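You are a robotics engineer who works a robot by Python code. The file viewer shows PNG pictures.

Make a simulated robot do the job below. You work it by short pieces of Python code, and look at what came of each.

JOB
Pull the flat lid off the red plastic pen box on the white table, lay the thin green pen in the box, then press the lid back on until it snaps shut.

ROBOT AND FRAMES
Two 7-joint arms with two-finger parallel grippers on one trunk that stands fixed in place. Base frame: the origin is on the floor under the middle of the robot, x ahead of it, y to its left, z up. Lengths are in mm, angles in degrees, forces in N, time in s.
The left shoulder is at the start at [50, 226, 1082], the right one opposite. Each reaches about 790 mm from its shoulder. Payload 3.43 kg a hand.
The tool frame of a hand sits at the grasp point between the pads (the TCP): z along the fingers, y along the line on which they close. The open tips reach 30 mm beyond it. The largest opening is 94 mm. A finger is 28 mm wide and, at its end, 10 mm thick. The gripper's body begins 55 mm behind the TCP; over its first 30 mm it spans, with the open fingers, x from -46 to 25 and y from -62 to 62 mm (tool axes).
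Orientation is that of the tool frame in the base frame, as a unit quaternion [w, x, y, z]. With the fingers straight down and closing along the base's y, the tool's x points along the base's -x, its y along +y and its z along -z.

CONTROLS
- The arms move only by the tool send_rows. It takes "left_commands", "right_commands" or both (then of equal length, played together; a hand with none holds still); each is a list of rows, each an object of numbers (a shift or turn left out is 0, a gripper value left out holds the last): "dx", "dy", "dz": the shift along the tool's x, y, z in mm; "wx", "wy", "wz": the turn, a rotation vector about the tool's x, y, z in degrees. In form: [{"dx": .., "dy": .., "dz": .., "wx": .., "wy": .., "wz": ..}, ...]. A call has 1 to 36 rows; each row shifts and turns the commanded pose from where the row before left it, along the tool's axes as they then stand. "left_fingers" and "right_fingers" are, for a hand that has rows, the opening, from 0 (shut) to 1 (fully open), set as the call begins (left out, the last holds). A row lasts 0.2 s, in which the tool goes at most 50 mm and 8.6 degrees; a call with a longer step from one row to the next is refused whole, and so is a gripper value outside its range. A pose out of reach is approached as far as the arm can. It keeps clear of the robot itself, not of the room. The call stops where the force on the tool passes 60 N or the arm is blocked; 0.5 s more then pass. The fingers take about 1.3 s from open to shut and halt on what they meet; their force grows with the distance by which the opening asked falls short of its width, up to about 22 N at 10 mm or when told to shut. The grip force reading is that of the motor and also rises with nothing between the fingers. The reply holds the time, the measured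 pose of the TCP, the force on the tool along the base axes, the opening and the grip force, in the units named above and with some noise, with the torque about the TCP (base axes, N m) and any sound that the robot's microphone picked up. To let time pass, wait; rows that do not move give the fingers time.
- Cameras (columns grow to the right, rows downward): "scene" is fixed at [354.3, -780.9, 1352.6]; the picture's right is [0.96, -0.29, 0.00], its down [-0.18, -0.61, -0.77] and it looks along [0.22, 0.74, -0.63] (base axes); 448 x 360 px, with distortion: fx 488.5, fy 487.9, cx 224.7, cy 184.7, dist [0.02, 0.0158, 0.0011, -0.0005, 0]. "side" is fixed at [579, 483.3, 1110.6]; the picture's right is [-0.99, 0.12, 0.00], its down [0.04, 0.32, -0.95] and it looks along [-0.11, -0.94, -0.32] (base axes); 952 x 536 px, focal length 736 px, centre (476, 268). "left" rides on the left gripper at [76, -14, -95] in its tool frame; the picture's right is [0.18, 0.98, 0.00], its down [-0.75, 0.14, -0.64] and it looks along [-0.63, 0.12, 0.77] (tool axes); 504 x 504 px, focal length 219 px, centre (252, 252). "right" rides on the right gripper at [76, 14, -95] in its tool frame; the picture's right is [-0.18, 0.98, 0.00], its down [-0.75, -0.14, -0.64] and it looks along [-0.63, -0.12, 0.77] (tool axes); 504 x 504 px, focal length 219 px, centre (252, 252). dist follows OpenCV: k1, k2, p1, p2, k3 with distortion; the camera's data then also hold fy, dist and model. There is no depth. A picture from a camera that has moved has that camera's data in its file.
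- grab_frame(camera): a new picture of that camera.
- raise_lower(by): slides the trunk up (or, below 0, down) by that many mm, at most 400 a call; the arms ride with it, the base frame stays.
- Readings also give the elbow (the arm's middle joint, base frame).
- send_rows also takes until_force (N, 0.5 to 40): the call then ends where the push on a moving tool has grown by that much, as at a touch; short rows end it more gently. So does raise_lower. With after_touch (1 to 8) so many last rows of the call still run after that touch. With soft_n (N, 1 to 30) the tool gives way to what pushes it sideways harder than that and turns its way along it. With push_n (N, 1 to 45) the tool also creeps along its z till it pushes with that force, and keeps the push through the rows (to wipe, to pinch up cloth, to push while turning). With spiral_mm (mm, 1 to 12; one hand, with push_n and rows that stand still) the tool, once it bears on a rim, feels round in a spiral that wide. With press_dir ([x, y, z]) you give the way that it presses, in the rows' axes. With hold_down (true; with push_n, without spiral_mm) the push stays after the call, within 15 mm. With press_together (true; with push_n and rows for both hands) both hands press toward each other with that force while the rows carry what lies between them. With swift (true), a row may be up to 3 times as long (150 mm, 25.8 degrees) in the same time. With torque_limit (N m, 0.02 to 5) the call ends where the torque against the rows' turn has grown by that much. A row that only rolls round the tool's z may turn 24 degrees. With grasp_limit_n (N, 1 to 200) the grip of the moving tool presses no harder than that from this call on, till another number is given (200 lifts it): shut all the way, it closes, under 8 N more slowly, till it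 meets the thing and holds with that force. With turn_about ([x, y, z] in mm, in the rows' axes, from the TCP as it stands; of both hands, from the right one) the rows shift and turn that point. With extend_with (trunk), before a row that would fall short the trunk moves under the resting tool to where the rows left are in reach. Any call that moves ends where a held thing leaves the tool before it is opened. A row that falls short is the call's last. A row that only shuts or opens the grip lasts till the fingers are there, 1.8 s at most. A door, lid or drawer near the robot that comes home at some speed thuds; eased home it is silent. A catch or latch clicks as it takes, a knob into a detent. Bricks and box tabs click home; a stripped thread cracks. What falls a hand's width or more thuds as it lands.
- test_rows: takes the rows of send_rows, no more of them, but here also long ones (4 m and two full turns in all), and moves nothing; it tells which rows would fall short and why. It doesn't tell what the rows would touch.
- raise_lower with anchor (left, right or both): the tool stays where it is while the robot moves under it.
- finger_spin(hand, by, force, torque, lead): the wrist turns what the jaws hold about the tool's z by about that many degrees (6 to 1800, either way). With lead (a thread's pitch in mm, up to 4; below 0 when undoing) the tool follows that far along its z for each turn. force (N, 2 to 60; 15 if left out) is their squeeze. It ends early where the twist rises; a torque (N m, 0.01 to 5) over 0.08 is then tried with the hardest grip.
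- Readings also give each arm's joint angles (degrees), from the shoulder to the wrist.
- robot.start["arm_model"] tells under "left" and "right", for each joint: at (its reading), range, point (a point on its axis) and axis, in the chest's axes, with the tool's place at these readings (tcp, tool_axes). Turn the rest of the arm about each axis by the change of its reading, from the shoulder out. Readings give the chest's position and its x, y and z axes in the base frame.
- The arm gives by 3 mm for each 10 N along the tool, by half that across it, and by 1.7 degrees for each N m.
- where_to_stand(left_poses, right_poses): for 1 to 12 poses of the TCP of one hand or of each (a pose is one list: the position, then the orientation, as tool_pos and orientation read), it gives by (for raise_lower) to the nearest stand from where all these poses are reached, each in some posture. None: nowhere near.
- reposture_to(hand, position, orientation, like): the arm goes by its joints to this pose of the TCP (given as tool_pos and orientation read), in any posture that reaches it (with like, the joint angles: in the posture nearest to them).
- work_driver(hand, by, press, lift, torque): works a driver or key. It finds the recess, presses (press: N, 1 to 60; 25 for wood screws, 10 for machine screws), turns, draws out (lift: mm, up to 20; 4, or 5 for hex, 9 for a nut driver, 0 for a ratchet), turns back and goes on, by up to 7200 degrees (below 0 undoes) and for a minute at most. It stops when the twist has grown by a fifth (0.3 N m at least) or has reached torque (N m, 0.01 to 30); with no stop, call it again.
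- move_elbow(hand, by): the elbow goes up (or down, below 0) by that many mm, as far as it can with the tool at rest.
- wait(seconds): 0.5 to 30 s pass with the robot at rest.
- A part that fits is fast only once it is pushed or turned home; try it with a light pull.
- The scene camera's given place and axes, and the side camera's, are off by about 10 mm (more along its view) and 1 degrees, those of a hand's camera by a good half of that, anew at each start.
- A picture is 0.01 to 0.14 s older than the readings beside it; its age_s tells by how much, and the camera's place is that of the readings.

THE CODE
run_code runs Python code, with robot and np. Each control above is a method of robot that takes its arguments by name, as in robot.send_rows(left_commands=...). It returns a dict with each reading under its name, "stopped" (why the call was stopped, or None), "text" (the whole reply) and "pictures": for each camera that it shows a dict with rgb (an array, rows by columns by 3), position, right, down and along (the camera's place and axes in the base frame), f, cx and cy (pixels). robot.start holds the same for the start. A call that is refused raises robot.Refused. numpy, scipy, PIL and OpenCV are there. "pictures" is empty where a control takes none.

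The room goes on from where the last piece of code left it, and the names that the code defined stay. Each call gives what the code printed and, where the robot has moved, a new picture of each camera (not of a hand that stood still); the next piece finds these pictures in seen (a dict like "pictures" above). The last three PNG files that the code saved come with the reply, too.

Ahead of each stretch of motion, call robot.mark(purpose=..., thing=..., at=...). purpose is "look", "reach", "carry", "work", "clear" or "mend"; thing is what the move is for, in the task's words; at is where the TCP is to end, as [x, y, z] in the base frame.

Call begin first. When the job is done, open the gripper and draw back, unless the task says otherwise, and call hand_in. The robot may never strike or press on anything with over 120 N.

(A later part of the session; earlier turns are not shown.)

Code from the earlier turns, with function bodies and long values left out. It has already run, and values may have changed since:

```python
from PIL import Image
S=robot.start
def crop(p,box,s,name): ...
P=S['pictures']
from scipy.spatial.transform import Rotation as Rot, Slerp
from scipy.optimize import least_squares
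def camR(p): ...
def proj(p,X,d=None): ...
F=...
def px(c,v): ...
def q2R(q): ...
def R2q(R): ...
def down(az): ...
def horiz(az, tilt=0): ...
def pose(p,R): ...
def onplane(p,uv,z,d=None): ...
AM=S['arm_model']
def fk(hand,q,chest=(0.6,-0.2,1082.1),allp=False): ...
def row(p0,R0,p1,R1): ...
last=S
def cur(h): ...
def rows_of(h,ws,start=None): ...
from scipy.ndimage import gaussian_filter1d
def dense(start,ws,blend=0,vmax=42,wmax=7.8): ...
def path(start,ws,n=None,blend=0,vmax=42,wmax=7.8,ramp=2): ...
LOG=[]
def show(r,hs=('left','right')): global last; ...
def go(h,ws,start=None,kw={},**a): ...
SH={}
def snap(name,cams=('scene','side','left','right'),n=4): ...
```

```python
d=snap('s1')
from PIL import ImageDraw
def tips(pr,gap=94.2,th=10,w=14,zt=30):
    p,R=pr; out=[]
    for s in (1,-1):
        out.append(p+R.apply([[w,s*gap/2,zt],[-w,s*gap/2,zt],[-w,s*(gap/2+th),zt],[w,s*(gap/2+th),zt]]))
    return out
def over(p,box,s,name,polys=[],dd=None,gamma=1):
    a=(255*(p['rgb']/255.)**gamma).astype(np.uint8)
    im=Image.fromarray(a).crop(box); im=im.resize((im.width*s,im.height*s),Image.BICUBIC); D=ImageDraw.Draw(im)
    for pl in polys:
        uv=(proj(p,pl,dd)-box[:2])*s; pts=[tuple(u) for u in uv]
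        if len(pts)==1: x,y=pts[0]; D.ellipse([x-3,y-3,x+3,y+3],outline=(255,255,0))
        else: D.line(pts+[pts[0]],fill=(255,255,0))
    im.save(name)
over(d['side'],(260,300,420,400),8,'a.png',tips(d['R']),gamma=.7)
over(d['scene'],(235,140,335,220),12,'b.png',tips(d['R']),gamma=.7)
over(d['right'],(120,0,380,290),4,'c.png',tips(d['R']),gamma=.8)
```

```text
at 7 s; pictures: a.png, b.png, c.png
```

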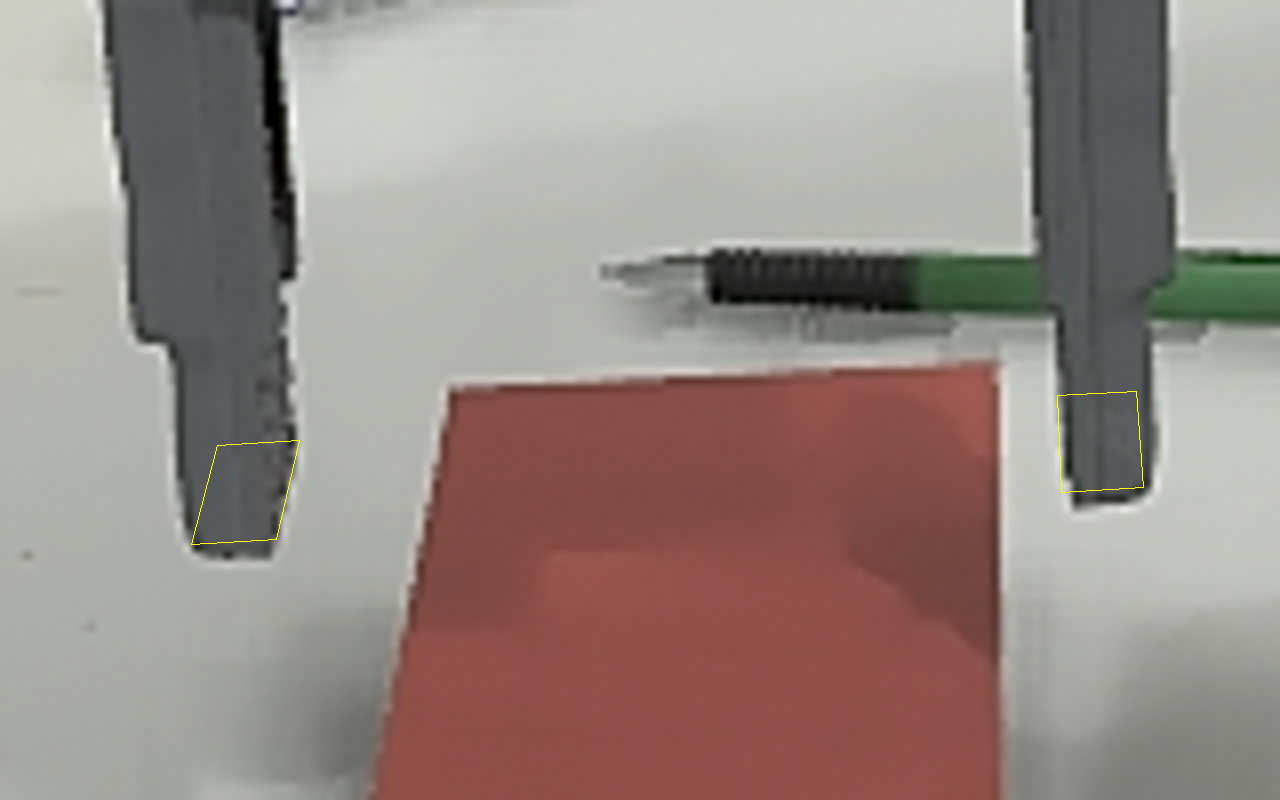

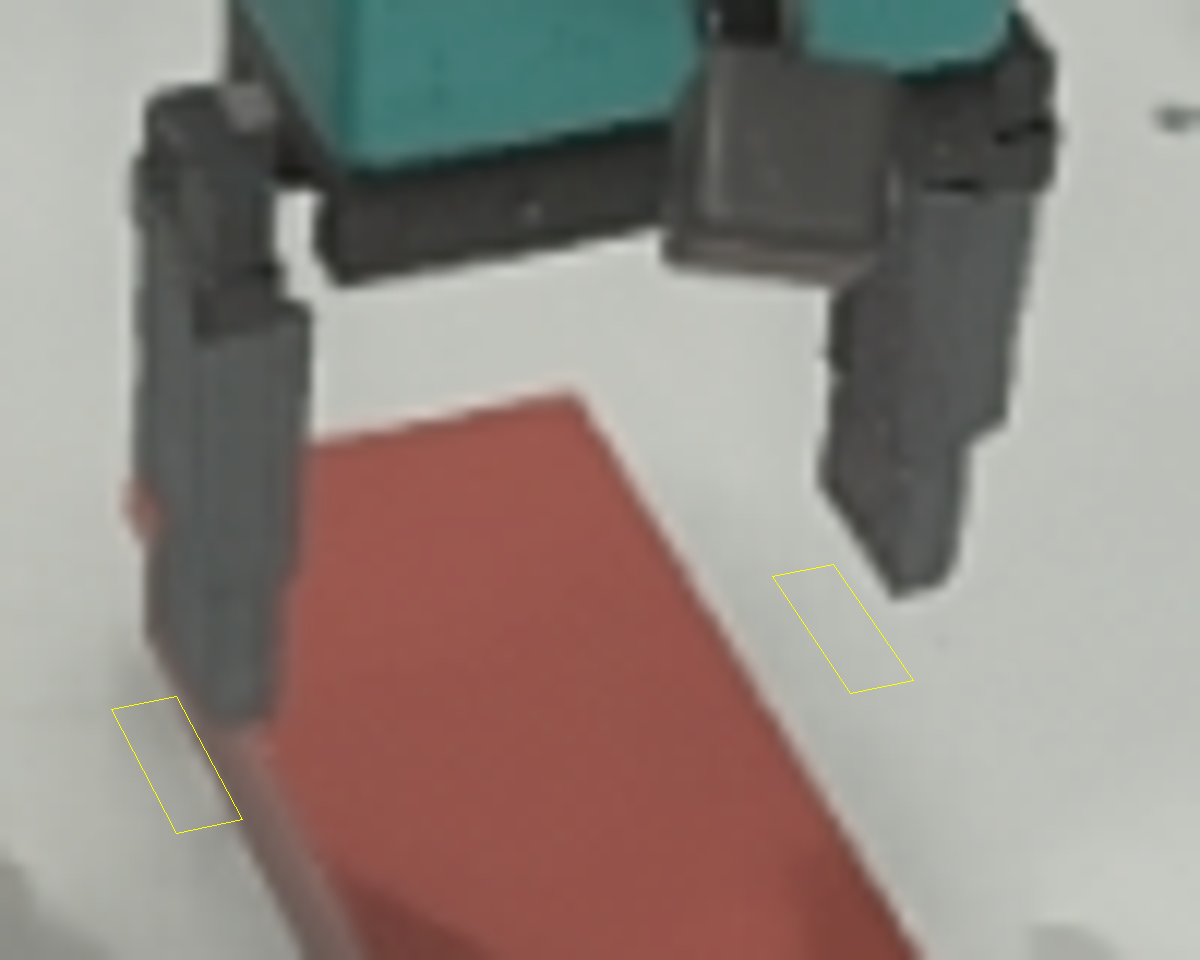

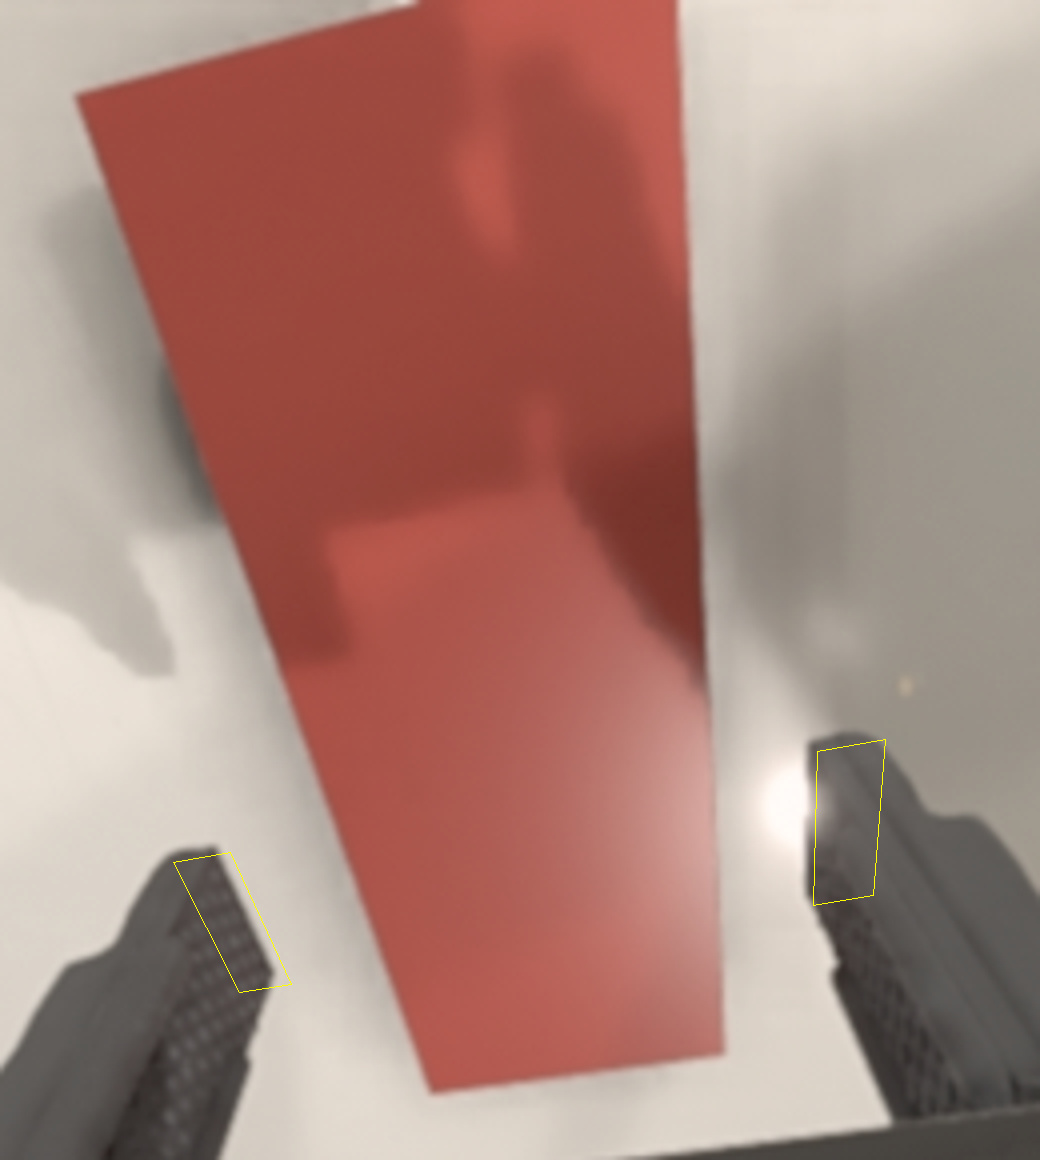

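```python
def U(o,v): return np.array([o[0]+v[0]/o[2],o[1]+v[1]/o[2]])
OBS=[]  # (shot,cam,feature,uv,sigma)
for k,ob in F.items():
    for c,v in ob.items(): OBS.append(('s0',c,k,px(c,v),0.35))
OBS+= [('s0','scene','Bb',px('scene',(537,546)),.35),('s0','side','Cb',px('side',(152,892)),.35),('s0','side','Ds',px('side',(636,738)),.35),('s0','side','Cs',px('side',(125,770)),.35)]
o=(120,0,4)
for k,v in dict(B=(75,95),C=(431,1094),D=(725,1053)).items(): OBS.append(('s1','right',k,U(o,v),.35))
OBS.append(('s0','right','ring',U((150,170,5),(628,574)),.5))
def T(sh,c,h,o,l,s=.5):
    for sx,sy,out,v in l: OBS.append((sh,c,(h,sx,sy,out),U(o,v),s))
T('s1','right','R',o,[(1,-1,0,(216,847)),(-1,-1,0,(274,973)),(1,1,0,(808,742)),(-1,1,0,(806,895))])
T('s1','side','R',(260,300,8),[(-1,-1,0,(273,557)),(1,-1,0,(297,457)),(-1,1,0,(1072,508))])
T('s1','scene','R',(235,140,12),[(1,-1,0,(895,600)),(-1,-1,0,(820,487)),(1,1,0,(270,727))])
T('s0','left','L',(0,0,2),[(1,-1,0,(357,406)),(-1,-1,0,(359.5,470)),(1,1,0,(647,453)),(-1,1,0,(621,513))])
T('s0','side','L',(490,40,4),[(-1,1,1,(313,930)),(1,1,1,(487,928)),(-1,-1,0,(195,767))],1)
T('s0','side','R',(490,40,4),[(-1,1,1,(582,591)),(1,1,1,(681,591))],1)
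T('s0','scene','L',(0,0,3),[(1,-1,1,(455,293)),(-1,-1,1,(507,287))],.8)
T('s0','scene','R',(0,0,3),[(1,-1,1,(163,905)),(-1,-1,1,(241,886))],.8)
CAMS=['scene','side','left','right']
SG=dict(A=(-1,-1),B=(1,-1),C=(1,1),D=(-1,1))
FREE={'tip':[658,-382,740],'btn':[520,-353,740],'ring':[579,-364,740]}
def boxpt(b,k):
    cx,cy,zt,yaw,W,L,H,sk,ov=b; sx,sy=SG[k[0]]; t=k[1:]
    v=[sx*(W/2-(ov if t=='b' else 0)),sy*(L/2-(ov if t=='b' else 0)),-{'':0,'s':sk,'b':H}[t]]
    return np.array([cx,cy,zt])+Rot.from_euler('z',yaw,degrees=True).apply(v)
def BA(verbose=True):
    global CD,BOX,FG,FP
    names=list(FREE)
    def un(x): return {c:x[6*i:6*i+6] for i,c in enumerate(CAMS)},x[24:33],x[33:37],{n:x[37+3*i:40+3*i] for i,n in enumerate(names)}
    def res(x):
        cd,b,fg,fp=un(x); r=[]
        for sh,c,k,uv,s in OBS:
            if isinstance(k,tuple):
                p,R=SH[sh][k[0]]; g=SH[sh]['r'][('left' if k[0]=='L' else 'right')+'_finger_gap']
                X=p+R.apply([k[1]*fg[0],k[2]*(g/2+fg[1]+k[3]*fg[3]),fg[2]])
            elif k in fp: X=fp[k]
            else: X=boxpt(b,k)
            r+=list((proj(SH[sh][c],X,cd[c])[0]-uv)/s)
        for c in CAMS: r+=list(cd[c]/(np.array([7,7,12,.7,.7,.7])*(1 if c in('scene','side') else .55)))
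        r+=list((fg-[14,0,30,9])/[.7,.7,.5,1.5])
        return np.array(r)
    x0=np.r_[np.zeros(24),[631,-190,766,.5,75,182,31,8.5,2.5],[14,0,30,9],np.ravel([FREE[n] for n in names])]
    r=least_squares(res,x0); CD,BOX,FG,FP=un(r.x); sd=np.sqrt(np.diag(np.linalg.inv(r.jac.T@r.jac)))
    np.set_printoptions(precision=2,suppress=True,linewidth=150)
    print(CD); print('box',BOX,'\n sd',sd[24:33]); print(FG,FP); print('rms',np.sqrt(np.mean(r.fun**2)))
    for i,o in enumerate(OBS):
        if np.abs(r.fun[2*i:2*i+2]).max()>2: print(o[:3],r.fun[2*i:2*i+2])
BA()
```

```text
{'scene': array([ 5.9 , -0.31, -9.56, -0.95, -0.81, -0.19]), 'side': array([-2.53, -0.14, -0.12,  0.18,  0.12, -0.18]), 'left': array([ 0.79, -6.11, -6.29,  0.55, -0.55,  0.07]), 'right': array([ 1.73,  1.93, -1.22,  0.02,  0.14,  0.01])}
box [ 629.4  -200.89  760.82    0.2    76.11  184.66   31.1     8.42    2.56] 
 sd [0.2  0.29 0.58 0.1  0.23 0.46 0.31 0.33 0.18]
[13.56  1.07 30.    7.71] {'tip': array([ 654.99, -394.9 ,  735.  ]), 'btn': array([ 514.67, -367.11,  735.95]), 'ring': array([ 574.42, -378.01,  734.96])}
rms 0.8607184370757544
('s0', 'scene', 'A') [ 0.64 -2.66]
('s0', 'scene', 'B') [1.37 2.05]
('s0', 'left', 'D') [-2.55  0.36]
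('s0', 'left', ('L', -1, -1, 0)) [0.34 3.97]
('s0', 'side', ('L', 1, 1, 1)) [-2.3  -0.57]
at 7 s; pictures: none, as the robot has not moved
```

```python
for cx,zt in ((540,850),(560,840)):
  for dy in (47,60,70):
    Rp=([cx,-200,zt+21],down(270)); Lp=([cx,-200+dy,zt-8.4-6-14],horiz(-90))
    Lpre=([cx,-200+140,zt-8.4-6-14],horiz(-90))
    print(cx,dy,robot.test_rows(right_commands=rows_of('right',[Rp,Rp]),left_commands=rows_of('left',[Lpre,Lp]))['text'])
Lp=([540,-200+10,850-8],horiz(-90));Rp=([540,-200,871],down(270))
print('overlap',robot.test_rows(right_commands=rows_of('right',[Rp,Rp]),left_commands=rows_of('left',[Lpre,Lp]))['text'])
```

```text
540 47 every row is in reach
540 60 every row is in reach
540 70 every row is in reach
560 47 every row is in reach
560 60 every row is in reach
560 70 every row is in reach
overlap every row is in reach
at 7 s; pictures: scene, side
```

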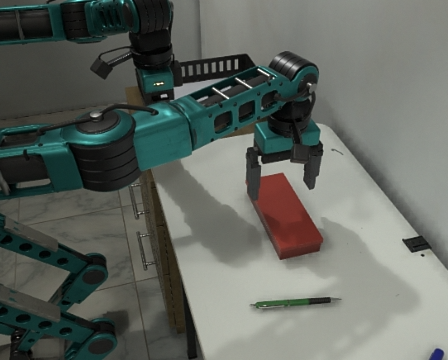

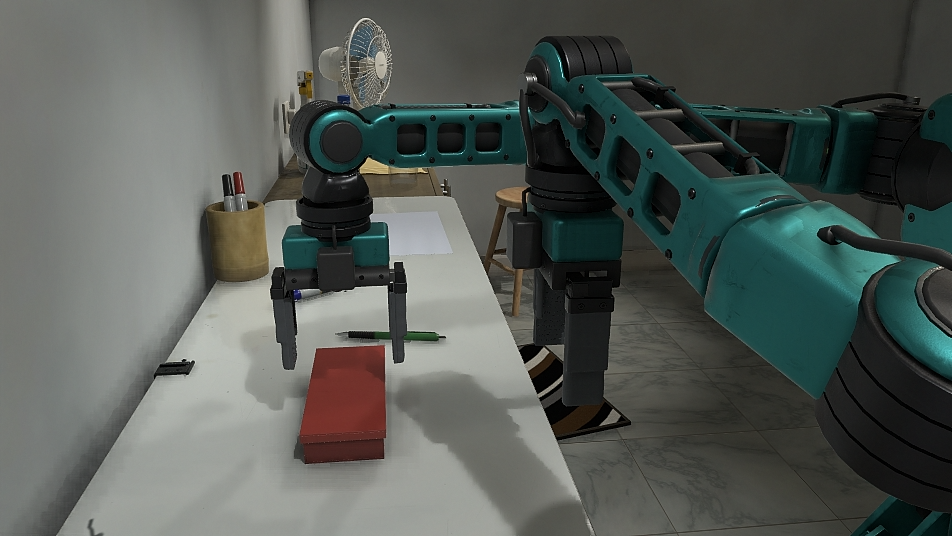

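```python
robot.mark(purpose='reach',thing='flat lid of the red pen box',at=[629.4,-200.9,782])
go('right',[([629.4,-200.9,805],down(270.2)),([629.4,-200.9,782],down(270.2))],n=6,blend=0.15)
def lidpolys(b): return [np.array([boxpt(b,k+t) for k in 'ABCD']) for t in ('','s','b')]
d=snap('s2',('side','right','scene'))
over(d['side'],(260,330,420,470),7,'a.png',tips(d['R'],96.3,7.7,13.6)+lidpolys(BOX),CD['side'],gamma=.7)
over(d['right'],(100,0,400,320),3,'c.png',tips(d['R'],96.3,7.7,13.6)+lidpolys(BOX)[:1],CD['right'],gamma=.8)
```

```text
time: 9.1
left_tool_pos: [449.3, -27.2, 882.8]
left_orientation: [-0.001, -0.001, 1.0, 0.0]
left_ft_force: [-1.1, -0.8, 0.1]
left_ft_torque: [0.02, -0.03, 0.0]
left_finger_gap: 94.4
left_finger_force: 0.1
left_joint angles: [86.3, 4.6, -67.7, 80.7, 82.3, -111.0, 74.1]
left_elbow: [352.8, 232.4, 970.9]
right_tool_pos: [631.0, -200.4, 782.1]
right_orientation: [0.001, 0.709, -0.705, 0.002]
right_ft_force: [0.6, -0.5, 0.6]
right_ft_torque: [-0.01, 0.0, 0.02]
right_finger_gap: 94.2
right_finger_force: 0.1
right_joint angles: [89.3, 15.4, -91.1, 36.6, 90.3, -88.6, -69.1]
right_elbow: [349.5, -283.8, 976.8]
right joints allow a turn about the tool's z of: [240.0, -100.0]
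trunk travel left (down, up): [-10.0, 257.0]
chest position: [0.4, 0.6, 981.0]
chest axes: [[1.0, 0.0, 0.0], [0.0, 1.0, 0.0], [0.0, 0.0, 1.0]]
at 9 s; pictures: scene, right, side, a.png, c.png
```

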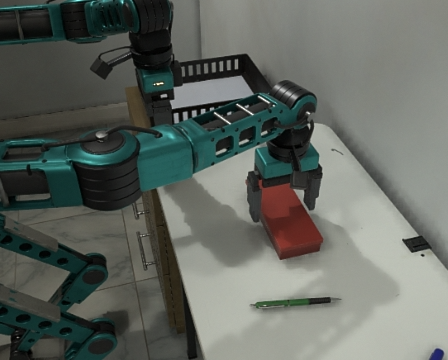

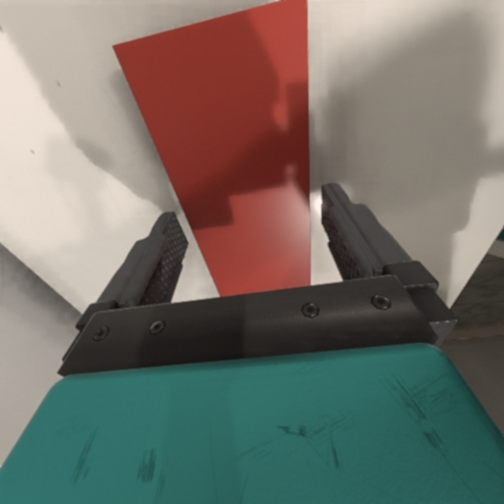

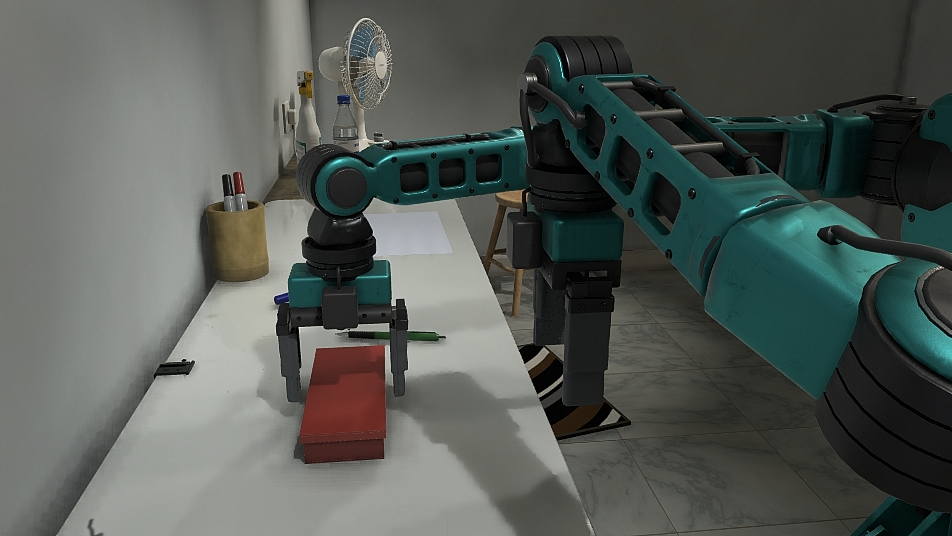

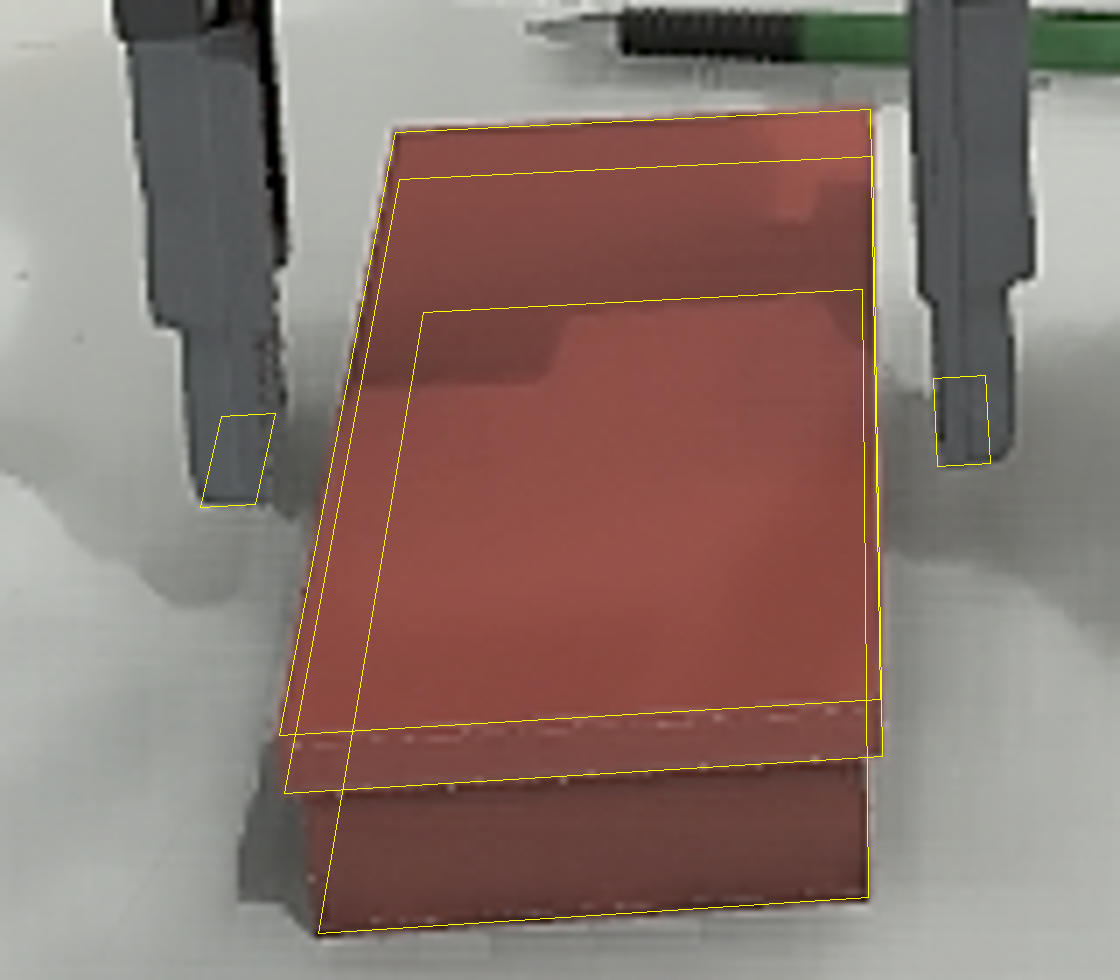

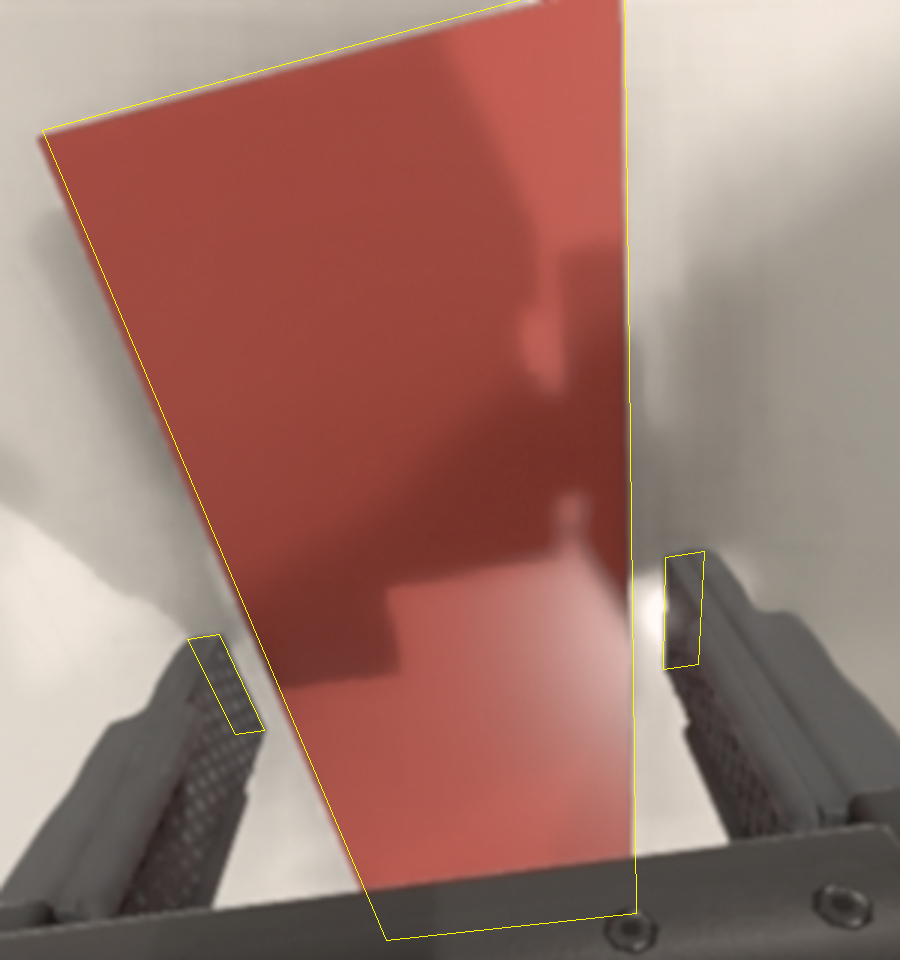

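```python
robot.mark(purpose='work',thing='pull the flat lid off the red pen box',at=[631,-200.4,802])
show(robot.send_rows(right_commands=[{}],right_fingers=0))
if 70<last['right_finger_gap']<80:
    show(robot.send_rows(right_commands=[{'dz':-5}]*4,until_force=25))
```

```text
time: 10.4
left_tool_pos: [449.3, -27.2, 882.8]
left_orientation: [-0.001, -0.001, 1.0, 0.0]
left_ft_force: [0.0, -0.5, 0.0]
left_mean force: [0.0, 0.24, -0.15]
left_ft_torque: [-0.02, -0.03, 0.0]
left_finger_gap: 94.4
left_finger_force: 0.0
left_joint angles: [86.3, 4.6, -67.7, 80.7, 82.3, -111.0, 74.1]
left_elbow: [352.8, 232.4, 970.9]
right_tool_pos: [630.9, -200.5, 782.0]
right_orientation: [0.002, 0.709, -0.705, 0.003]
right_ft_force: [-0.1, -0.1, 0.5]
right_mean force: [0.19, 0.06, 0.13]
right_ft_torque: [-0.02, -0.01, 0.01]
right_finger_gap: 76.0
right_finger_force: 21.8
right_joint angles: [89.3, 15.4, -91.1, 36.6, 90.3, -88.6, -69.2]
right_elbow: [349.5, -283.8, 976.8]
right joints allow a turn about the tool's z of: [240.0, -100.0]
trunk travel left (down, up): [-10.0, 257.0]
chest position: [0.4, 0.6, 981.0]
chest axes: [[1.0, 0.0, 0.0], [0.0, 1.0, 0.0], [0.0, 0.0, 1.0]]
time: 11.7
left_tool_pos: [449.3, -27.3, 882.7]
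left_orientation: [-0.001, -0.001, 1.0, 0.0]
left_ft_force: [-0.3, -0.2, -0.3]
left_ft_torque: [-0.02, 0.0, 0.0]
left_finger_gap: 94.4
left_finger_force: 0.1
left_joint angles: [86.3, 4.6, -67.7, 80.7, 82.3, -111.0, 74.1]
left_elbow: [352.8, 232.4, 970.9]
right_tool_pos: [630.1, -201.3, 801.7]
right_orientation: [0.001, 0.709, -0.705, 0.002]
right_ft_force: [0.4, 0.4, -0.3]
right_ft_torque: [0.01, 0.03, 0.01]
right_finger_gap: 76.0
right_finger_force: 21.5
right_joint angles: [91.1, 15.3, -90.3, 36.2, 90.3, -90.7, -69.4]
right_elbow: [348.8, -286.6, 986.8]
right joints allow a turn about the tool's z of: [240.0, -100.0]
trunk travel left (down, up): [-10.0, 257.0]
chest position: [0.4, 0.6, 981.0]
chest axes: [[1.0, 0.0, -0.0001], [0.0, 1.0, 0.0], [0.0001, 0.0, 1.0]]
at 12 s; pictures: scene, right, side
```

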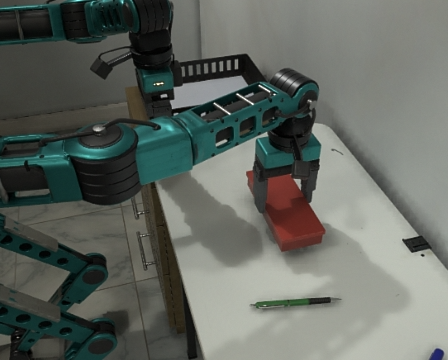

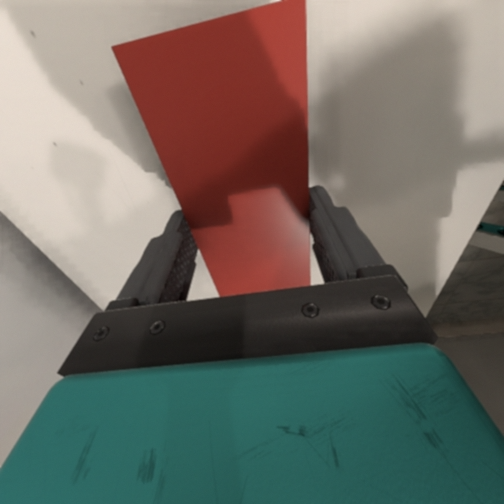

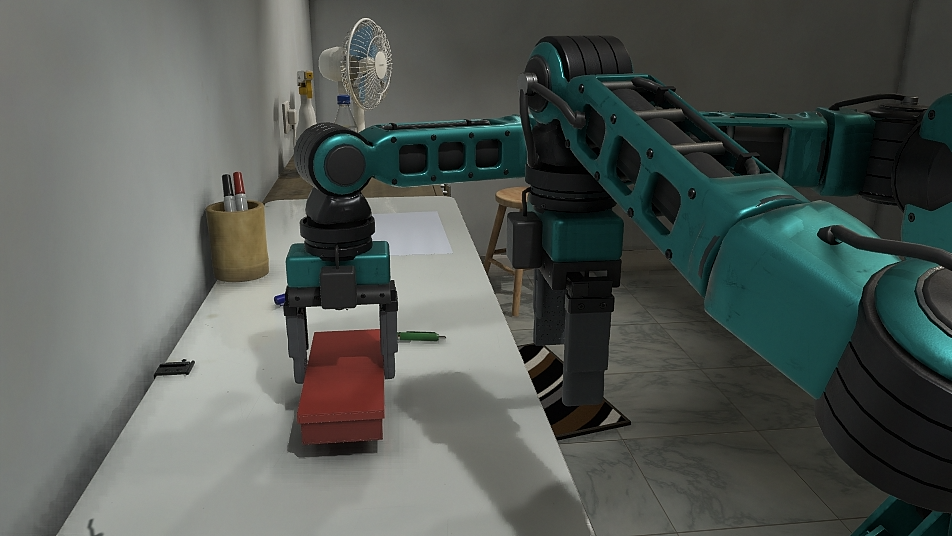

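```python
d=snap('s3')
def tri(obs,x0=(550,0,780)):
    r=least_squares(lambda X:np.concatenate([proj(SH[s][c],X,CD[c])[0]-np.array(v) for s,c,v in obs]),x0); return r.x,r.fun
over(SH['s0']['left'],(270,90,504,320),4,'a.png',gamma=.6)
over(SH['s1']['left'],(270,90,504,350),4,'b.png',gamma=.6)
over(SH['s0']['scene'],(110,40,310,170),5,'c.png',gamma=.6)
```

```text
at 12 s; pictures: a.png, b.png, c.png
```

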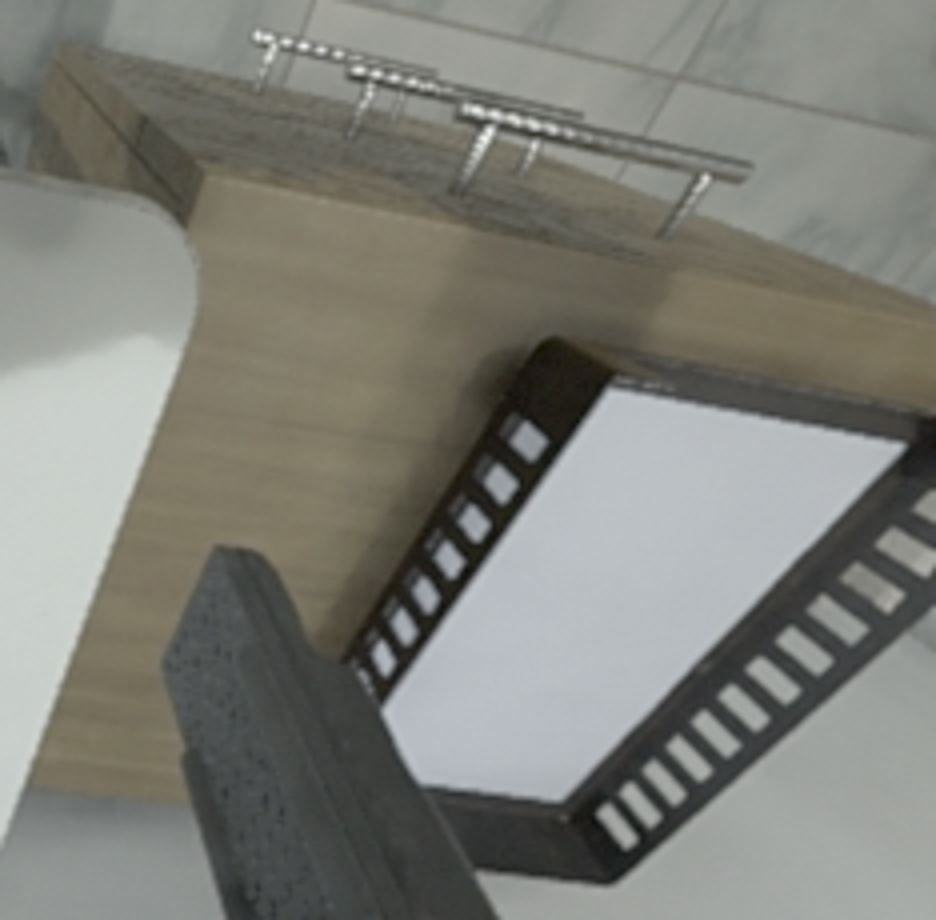

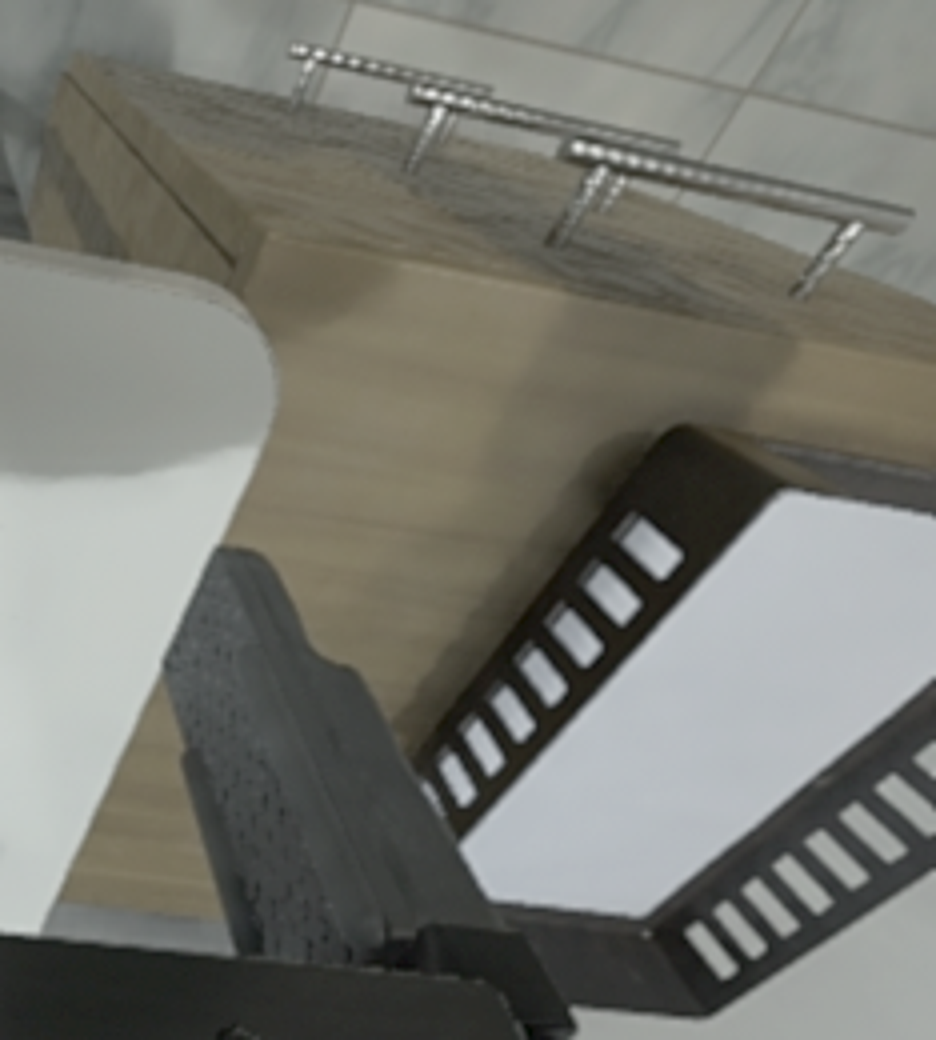

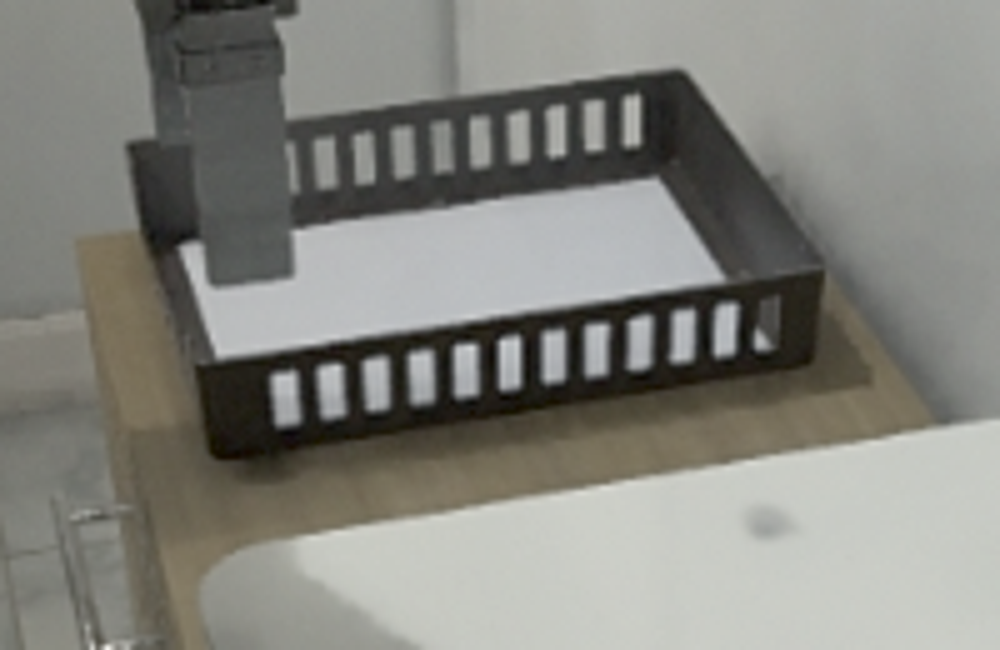

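```python
oa=(270,90,4);oc=(110,40,5)
print(tri([('s0','left',U(oa,(613,374))),('s1','left',U(oa,(783,485))),('s0','scene',U(oc,(197,364)))]))
print(tri([('s0','left',U(oa,(610,883))),('s1','left',U(oa,(712,1017))),('s0','scene',U(oc,(682,68)))]))
HC=np.array([495,-190,845.])   # lid-top centre while held
Lh=(HC+[0,47,-8.4-5.5-14],horiz(-90))
Rh=(HC+[0,0,21.2],down(270))
n=19
Lp=path(cur('left'),[Lh],n=n)
Rp=path(cur('right'),[([615,-205,895],down(270)),(Rh[0]+[0,0,32],Rh[1])],n=n,blend=.5)
for a,b in zip(Lp,Rp): print((a[0]+a[1].apply([0,0,30])).round(),(a[0]+a[1].apply([0,0,-190])).round(),b[0].round())
print(robot.test_rows(left_commands=rows_of('left',Lp),right_commands=rows_of('right',Rp))['text'])
def iktrack(h,ps):
    q=np.array(last[h+'_joint angles']); ch=last['chest position']; rg=np.array(AM[h]['range'])
    for p,R in ps:
        q0=q.copy()
        def f(q): a,b=fk(h,q,ch); return np.r_[a-p,200*(R.inv()*b).as_rotvec(),0.05*(q-q0)]
        q=least_squares(f,np.clip(q,rg[:,0]+.1,rg[:,1]-.1),bounds=(rg[:,0],rg[:,1])).x
        print(q.round(),fk(h,q,ch,True)[2][3].round())
iktrack('left',Lp[::3])
```

```text
(array([461.22, 282.89, 698.38]), array([ 0.41, -0.08, -0.34,  0.61, -0.85,  0.57]))
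(array([803.48, 540.15, 693.53]), array([ 1.22,  0.49, -0.88,  0.41, -0.36,  1.01]))
[449. -30. 852.] [ 454.  -26. 1072.] [ 630. -201.  805.]
[450. -36. 849.] [ 465.  -20. 1068.] [ 628. -202.  814.]
[451. -45. 846.] [ 480.  -12. 1061.] [ 626. -202.  827.]
[452. -55. 842.] [ 493.   -4. 1053.] [ 624. -203.  839.]
[453. -64. 840.] [ 505.    5. 1042.] [ 622. -203.  852.]
[455. -73. 837.] [ 515.   14. 1030.] [ 619. -204.  864.]
[456. -82. 835.] [ 523.   22. 1016.] [ 616. -204.  875.]
[458. -92. 833.] [ 529.   31. 1001.] [ 611. -204.  884.]
[ 461. -101.  831.] [534.  38. 985.] [ 604. -203.  890.]
[ 464. -110.  829.] [537.  45. 968.] [ 594. -202.  894.]
[ 467. -118.  827.] [537.  50. 949.] [ 583. -201.  895.]
[ 470. -127.  826.] [536.  55. 931.] [ 570. -199.  896.]
[ 473. -135.  825.] [533.  58. 911.] [ 558. -198.  897.]
[ 477. -143.  823.] [529.  59. 892.] [ 545. -196.  897.]
[ 481. -151.  822.] [522.  59. 873.] [ 533. -195.  897.]
[ 486. -159.  820.] [514.  57. 853.] [ 520. -193.  898.]
[ 490. -166.  819.] [505.  53. 835.] [ 508. -192.  898.]
[ 494. -171.  818.] [498.  49. 821.] [ 498. -190.  898.]
[ 495. -173.  817.] [495.  47. 817.] [ 495. -190.  898.]
every row is in reach
[  86.    4.  -67.   80.   83. -111.   75.] [354. 231. 967.]
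[  81.    4.  -61.   73.   88. -105.   81.] [352. 230. 942.]
[ 74.   4. -55.  69.  93. -98.  88.] [346. 232. 909.]
[ 66.   5. -50.  68.  97. -89.  95.] [334. 235. 871.]
[ 57.   4. -45.  69. 100. -77. 101.] [313. 235. 828.]
[ 47.   2. -40.  71. 102. -64. 106.] [283. 226. 785.]
[ 40.  -0. -37.  72. 103. -55. 108.] [258. 213. 759.]
at 12 s; pictures: scene, side
```

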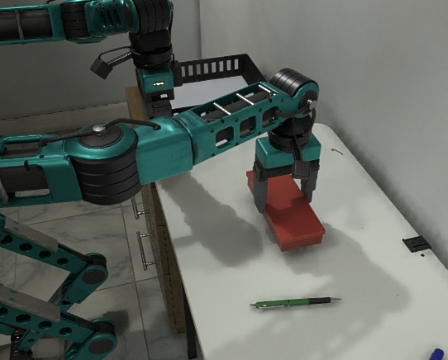

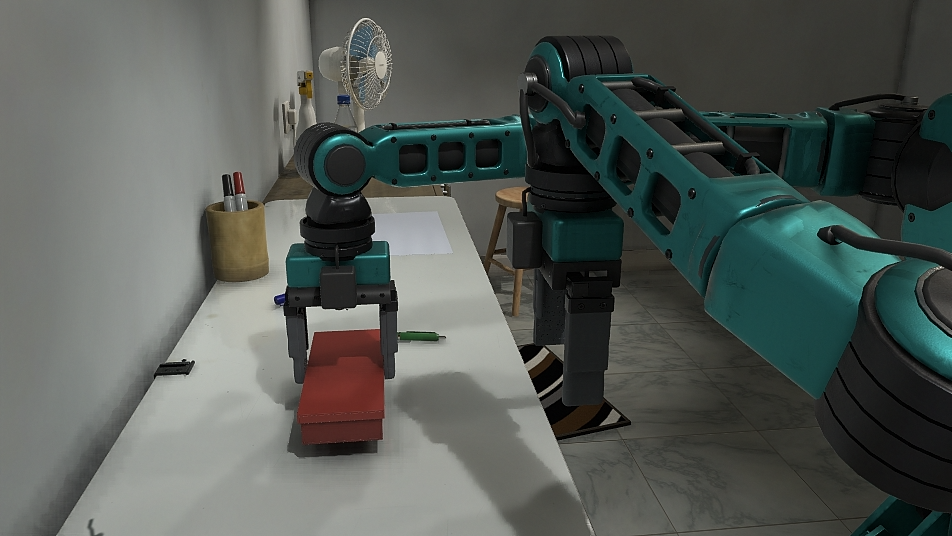

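```python
def grid(x,y,z,st=6):
    g=[np.linspace(a,b,max(2,int(abs(b-a)/st)+1)) for a,b in (x,y,z)]; G=np.array(np.meshgrid(*g)).reshape(3,-1).T
    m=np.zeros(len(G),bool)
    for k,(a,b) in enumerate((x,y,z)): m|=np.isclose(G[:,k],a)|np.isclose(G[:,k],b)
    return G[m]
def handpts(gap,side):
    l=[grid((-46,25),(-63,63),(-85,-55)),grid((-46,30),(-52,52),(-160,-85)),grid((55,100),(side*14-20,side*14+20),(-125,-80)),grid((-45,45),(-45,45),(-235,-160),10)]
    for s in (1,-1): l+=[grid((-14,14),(s*gap/2,s*(gap/2+10)),(3,30),4),grid((-15,15),(s*gap/2,s*(gap/2+15)),(-55,3),4)]
    return np.concatenate(l)
from scipy.spatial import cKDTree
def mind(A,pa,B,pb): return cKDTree(pa[0]+pa[1].apply(A)).query(pb[0]+pb[1].apply(B))[0].min()
boxpts=grid((-92.5,92.5),(-38,38),(21,52.3),4)
Lp=path(cur('left'),[Lh],n=18); Rp=path(cur('right'),[([618,-205,895],down(270)),(Rh[0]+[0,0,32],Rh[1])],n=22,blend=.5)
Lp+= [Lp[-1]]*4
ds=[mind(handpts(94,-1),a,np.r_[handpts(76,1),boxpts],b) for a,b in zip(Lp,Rp)]; print(np.round(ds))
print('final',mind(handpts(94,-1),Lh,handpts(76,1),Rh),mind(handpts(71,-1),Lh,handpts(76,1),Rh))
if min(ds)>8:
    robot.mark(purpose='carry',thing='red pen box, to the left hand that holds its body',at=[float(v) for v in Rh[0]])
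    show(robot.send_rows(left_commands=rows_of('left',Lp),right_commands=rows_of('right',Rp)))
```

```text
[102.  96.  85.  79.  77.  76.  70.  53.  41.  33.  20.   7.   0.   0.   1.   1.  10.  13.  13.  11.  11.  10.]
final 6.000833275471004 6.423394741100695
at 12 s; pictures: none, as the robot has not moved
```

```python
from scipy.interpolate import PchipInterpolator
def timed(start,ws,ts):
    ps=np.array([start[0]]+[w[0] for w in ws],float); T=[0]+list(ts)
    f=PchipInterpolator([-1]+T+[T[-1]+1],np.r_[ps[:1],ps,ps[-1:]],axis=0)
    sl=Slerp(T,Rot.concatenate([start[1]]+[w[1] for w in ws]))
    return [(f(i),sl(i)) for i in range(1,T[-1]+1)]
Lp=path(cur('left'),[Lh],n=17,ramp=1.6)
Rp=timed(cur('right'),[([612,-205,893],down(270)),(Rh[0]+[0,0,32],Rh[1])],[12,21])
Lp+= [Lp[-1]]*4
ds=[mind(handpts(94,-1),a,np.r_[handpts(76,1),boxpts],b) for a,b in zip(Lp,Rp)]; print(np.round(ds))
if min(ds)>8:
    robot.mark(purpose='carry',thing='red pen box, to the left hand that holds its body',at=[float(v) for v in Rh[0]])
    show(robot.send_rows(left_commands=rows_of('left',Lp),right_commands=rows_of('right',Rp)))
```

```text
[102.  94.  86.  79.  77.  74.  71.  56.  44.  38.  31.  25.  16.   4.   1.   9.  13.  13.  12.  11.  10.]
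at 12 s; pictures: none, as the robot has not moved
```

```python
Rp=timed(cur('right'),[([608,-212,896],down(270)),(Rh[0]+[0,0,32],Rh[1])],[13,23])
Lp=Lp[:17]+[Lp[16]]*6
ds=[mind(handpts(94,-1),a,np.r_[handpts(76,1),boxpts],b) for a,b in zip(Lp,Rp)]; print(np.round(ds))
if min(ds)>8:
    robot.mark(purpose='carry',thing='red pen box, to the left hand that holds its body',at=[float(v) for v in Rh[0]])
    show(robot.send_rows(left_commands=rows_of('left',Lp),right_commands=rows_of('right',Rp)))
```

```text
[102.  94.  87.  81.  79.  75.  73.  61.  49.  40.  32.  25.  20.  13.   2.   9.  13.  13.  13.  14.  12.  11.  10.]
at 12 s; pictures: none, as the robot has not moved
```

```python
A=handpts(94,-1);B=np.r_[handpts(76,1),boxpts]
for i in range(10,19):
    a,b=Lp[i],Rp[i]; dd,ii=cKDTree(a[0]+a[1].apply(A)).query(b[0]+b[1].apply(B)); j=dd.argmin(); print(i,a[0].round(),b[0].round(),dd[j].round(),A[ii[j]],B[j])
```

```text
10 [ 480. -104.  839.] [ 614. -211.  889.] 32.0 [-15.   -62.   -21.86] [-92.5   38.    34.41]
11 [ 482. -111.  835.] [ 611. -212.  894.] 25.0 [-15.   -62.   -21.86] [-92.5   38.    47.83]
12 [ 485. -119.  831.] [ 608. -212.  896.] 20.0 [-10.71 -62.   -21.86] [-92.5  38.   52.3]
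13 [ 488. -126.  827.] [ 602. -211.  896.] 13.0 [  2.14 -62.   -21.86] [-92.5  38.   52.3]
14 [ 491. -134.  822.] [ 592. -210.  897.] 2.0 [ 15.   -62.   -21.86] [-88.48  38.    52.3 ]
15 [ 494. -141.  818.] [ 579. -207.  897.] 9.0 [ 15. -62. -26.] [-92.5  22.   52.3]
16 [ 495. -143.  817.] [ 564. -204.  897.] 13.0 [ 15.   -47.   -30.14] [-92.5  22.   52.3]
17 [ 495. -143.  817.] [ 548. -201.  898.] 13.0 [ 15.   -47.   -34.29] [-92.5   6.   52.3]
18 [ 495. -143.  817.] [ 532. -198.  898.] 13.0 [ 15.   -47.   -13.57] [-68.37 -10.    52.3 ]
at 12 s; pictures: none, as the robot has not moved
```

```python
Rp=timed(cur('right'),[([608,-203,918],down(270)),(Rh[0]+[0,0,32],Rh[1])],[13,22])
Lp=Lp[:17]+[Lp[16]]*5
ds=[mind(A,a,B,b) for a,b in zip(Lp,Rp)]; print(np.round(ds))
if min(ds)>8:
    robot.mark(purpose='carry',thing='red pen box, to the left hand that holds its body',at=[float(v) for v in Rh[0]])
    show(robot.send_rows(left_commands=rows_of('left',Lp),right_commands=rows_of('right',Rp)))
```

```text
[102.  94.  85.  78.  76.  74.  65.  47.  39.  36.  30.  26.  22.  15.  17.  24.  23.  19.  16.  13.  11.  10.]
time: 16.4
left_tool_pos: [494.7, -144.6, 816.1]
left_orientation: [0.501, 0.5, -0.5, 0.5]
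left_ft_force: [0.3, 0.0, -0.1]
left_ft_torque: [-0.03, 0.0, 0.04]
left_finger_gap: 94.4
left_finger_force: 0.1
left_joint angles: [42.8, 2.8, -43.1, 71.6, 109.9, -50.9, 106.2]
left_elbow: [265.6, 227.4, 767.7]
right_tool_pos: [493.7, -189.3, 898.2]
right_orientation: [0.002, -0.707, 0.707, 0.001]
right_ft_force: [0.1, -0.2, -0.9]
right_ft_torque: [0.01, 0.02, -0.03]
right_finger_gap: 76.0
right_finger_force: 22.1
right_joint angles: [101.5, 38.6, -87.1, 87.8, 98.7, -100.2, -39.8]
right_elbow: [296.1, -400.4, 1032.1]
left joints allow a turn about the tool's z of: [280.0, -70.0]
right joints allow a turn about the tool's z of: [210.0, -130.0]
trunk travel left (down, up): [-10.0, 257.0]
chest position: [0.4, 0.5, 981.3]
chest axes: [[1.0, 0.0, 0.0], [0.0, 1.0, 0.0001], [0.0, -0.0001, 1.0]]
at 16 s; pictures: scene, right, left, side
```

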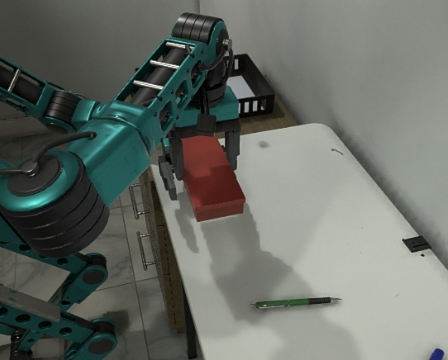

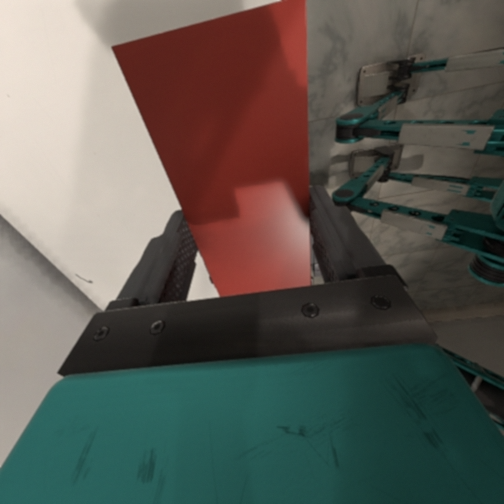

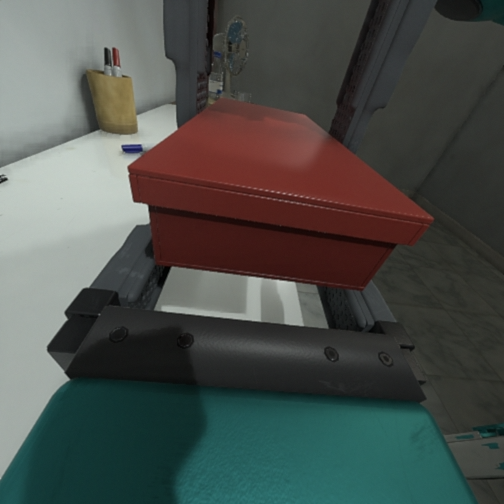

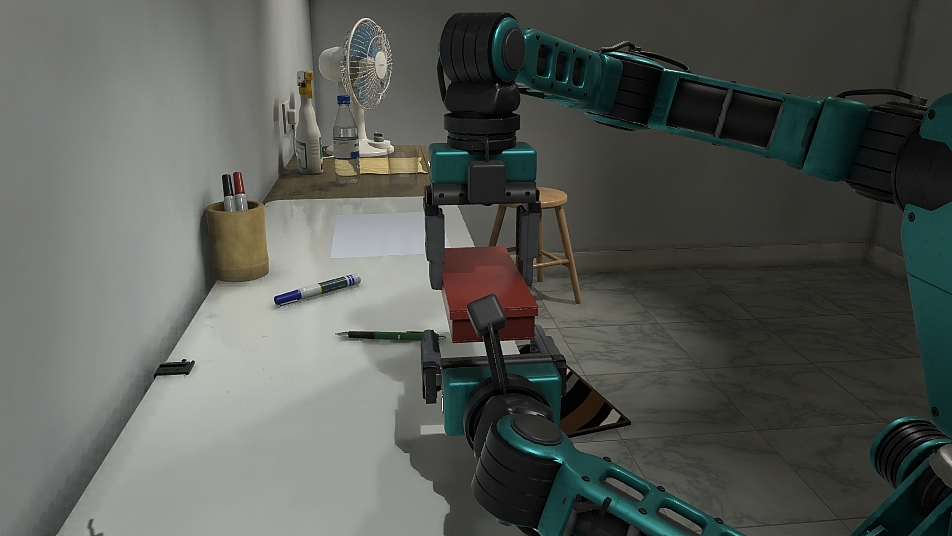

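```python
d=snap('s4')
def rect(pr,hl,hw,z,off=(0,0)): return pr[0]+pr[1].apply([[off[0]+a*hl,off[1]+b*hw,z] for a,b in ((1,1),(1,-1),(-1,-1),(-1,1))])
def held(pr): return [rect(pr,92.2,38.2,21.2),rect(pr,92.2,38.2,29.6),rect(pr,89.7,35.7,52.3)]
over(d['left'],(60,60,460,360),3,'a.png',held(d['R'])+tips(d['R'],77,8,13.6)+tips(d['L'],96,8,13.6),CD['left'],gamma=.7)
over(d['side'],(400,220,590,420),5,'b.png',held(d['R'])+tips(d['R'],77,8,13.6)+tips(d['L'],96,8,13.6),CD['side'],gamma=.7)
over(d['scene'],(145,120,265,230),8,'c.png',held(d['R'])+tips(d['R'],77,8,13.6)+tips(d['L'],96,8,13.6),CD['scene'],gamma=.7)
```

```text
at 16 s; pictures: a.png, b.png, c.png
```

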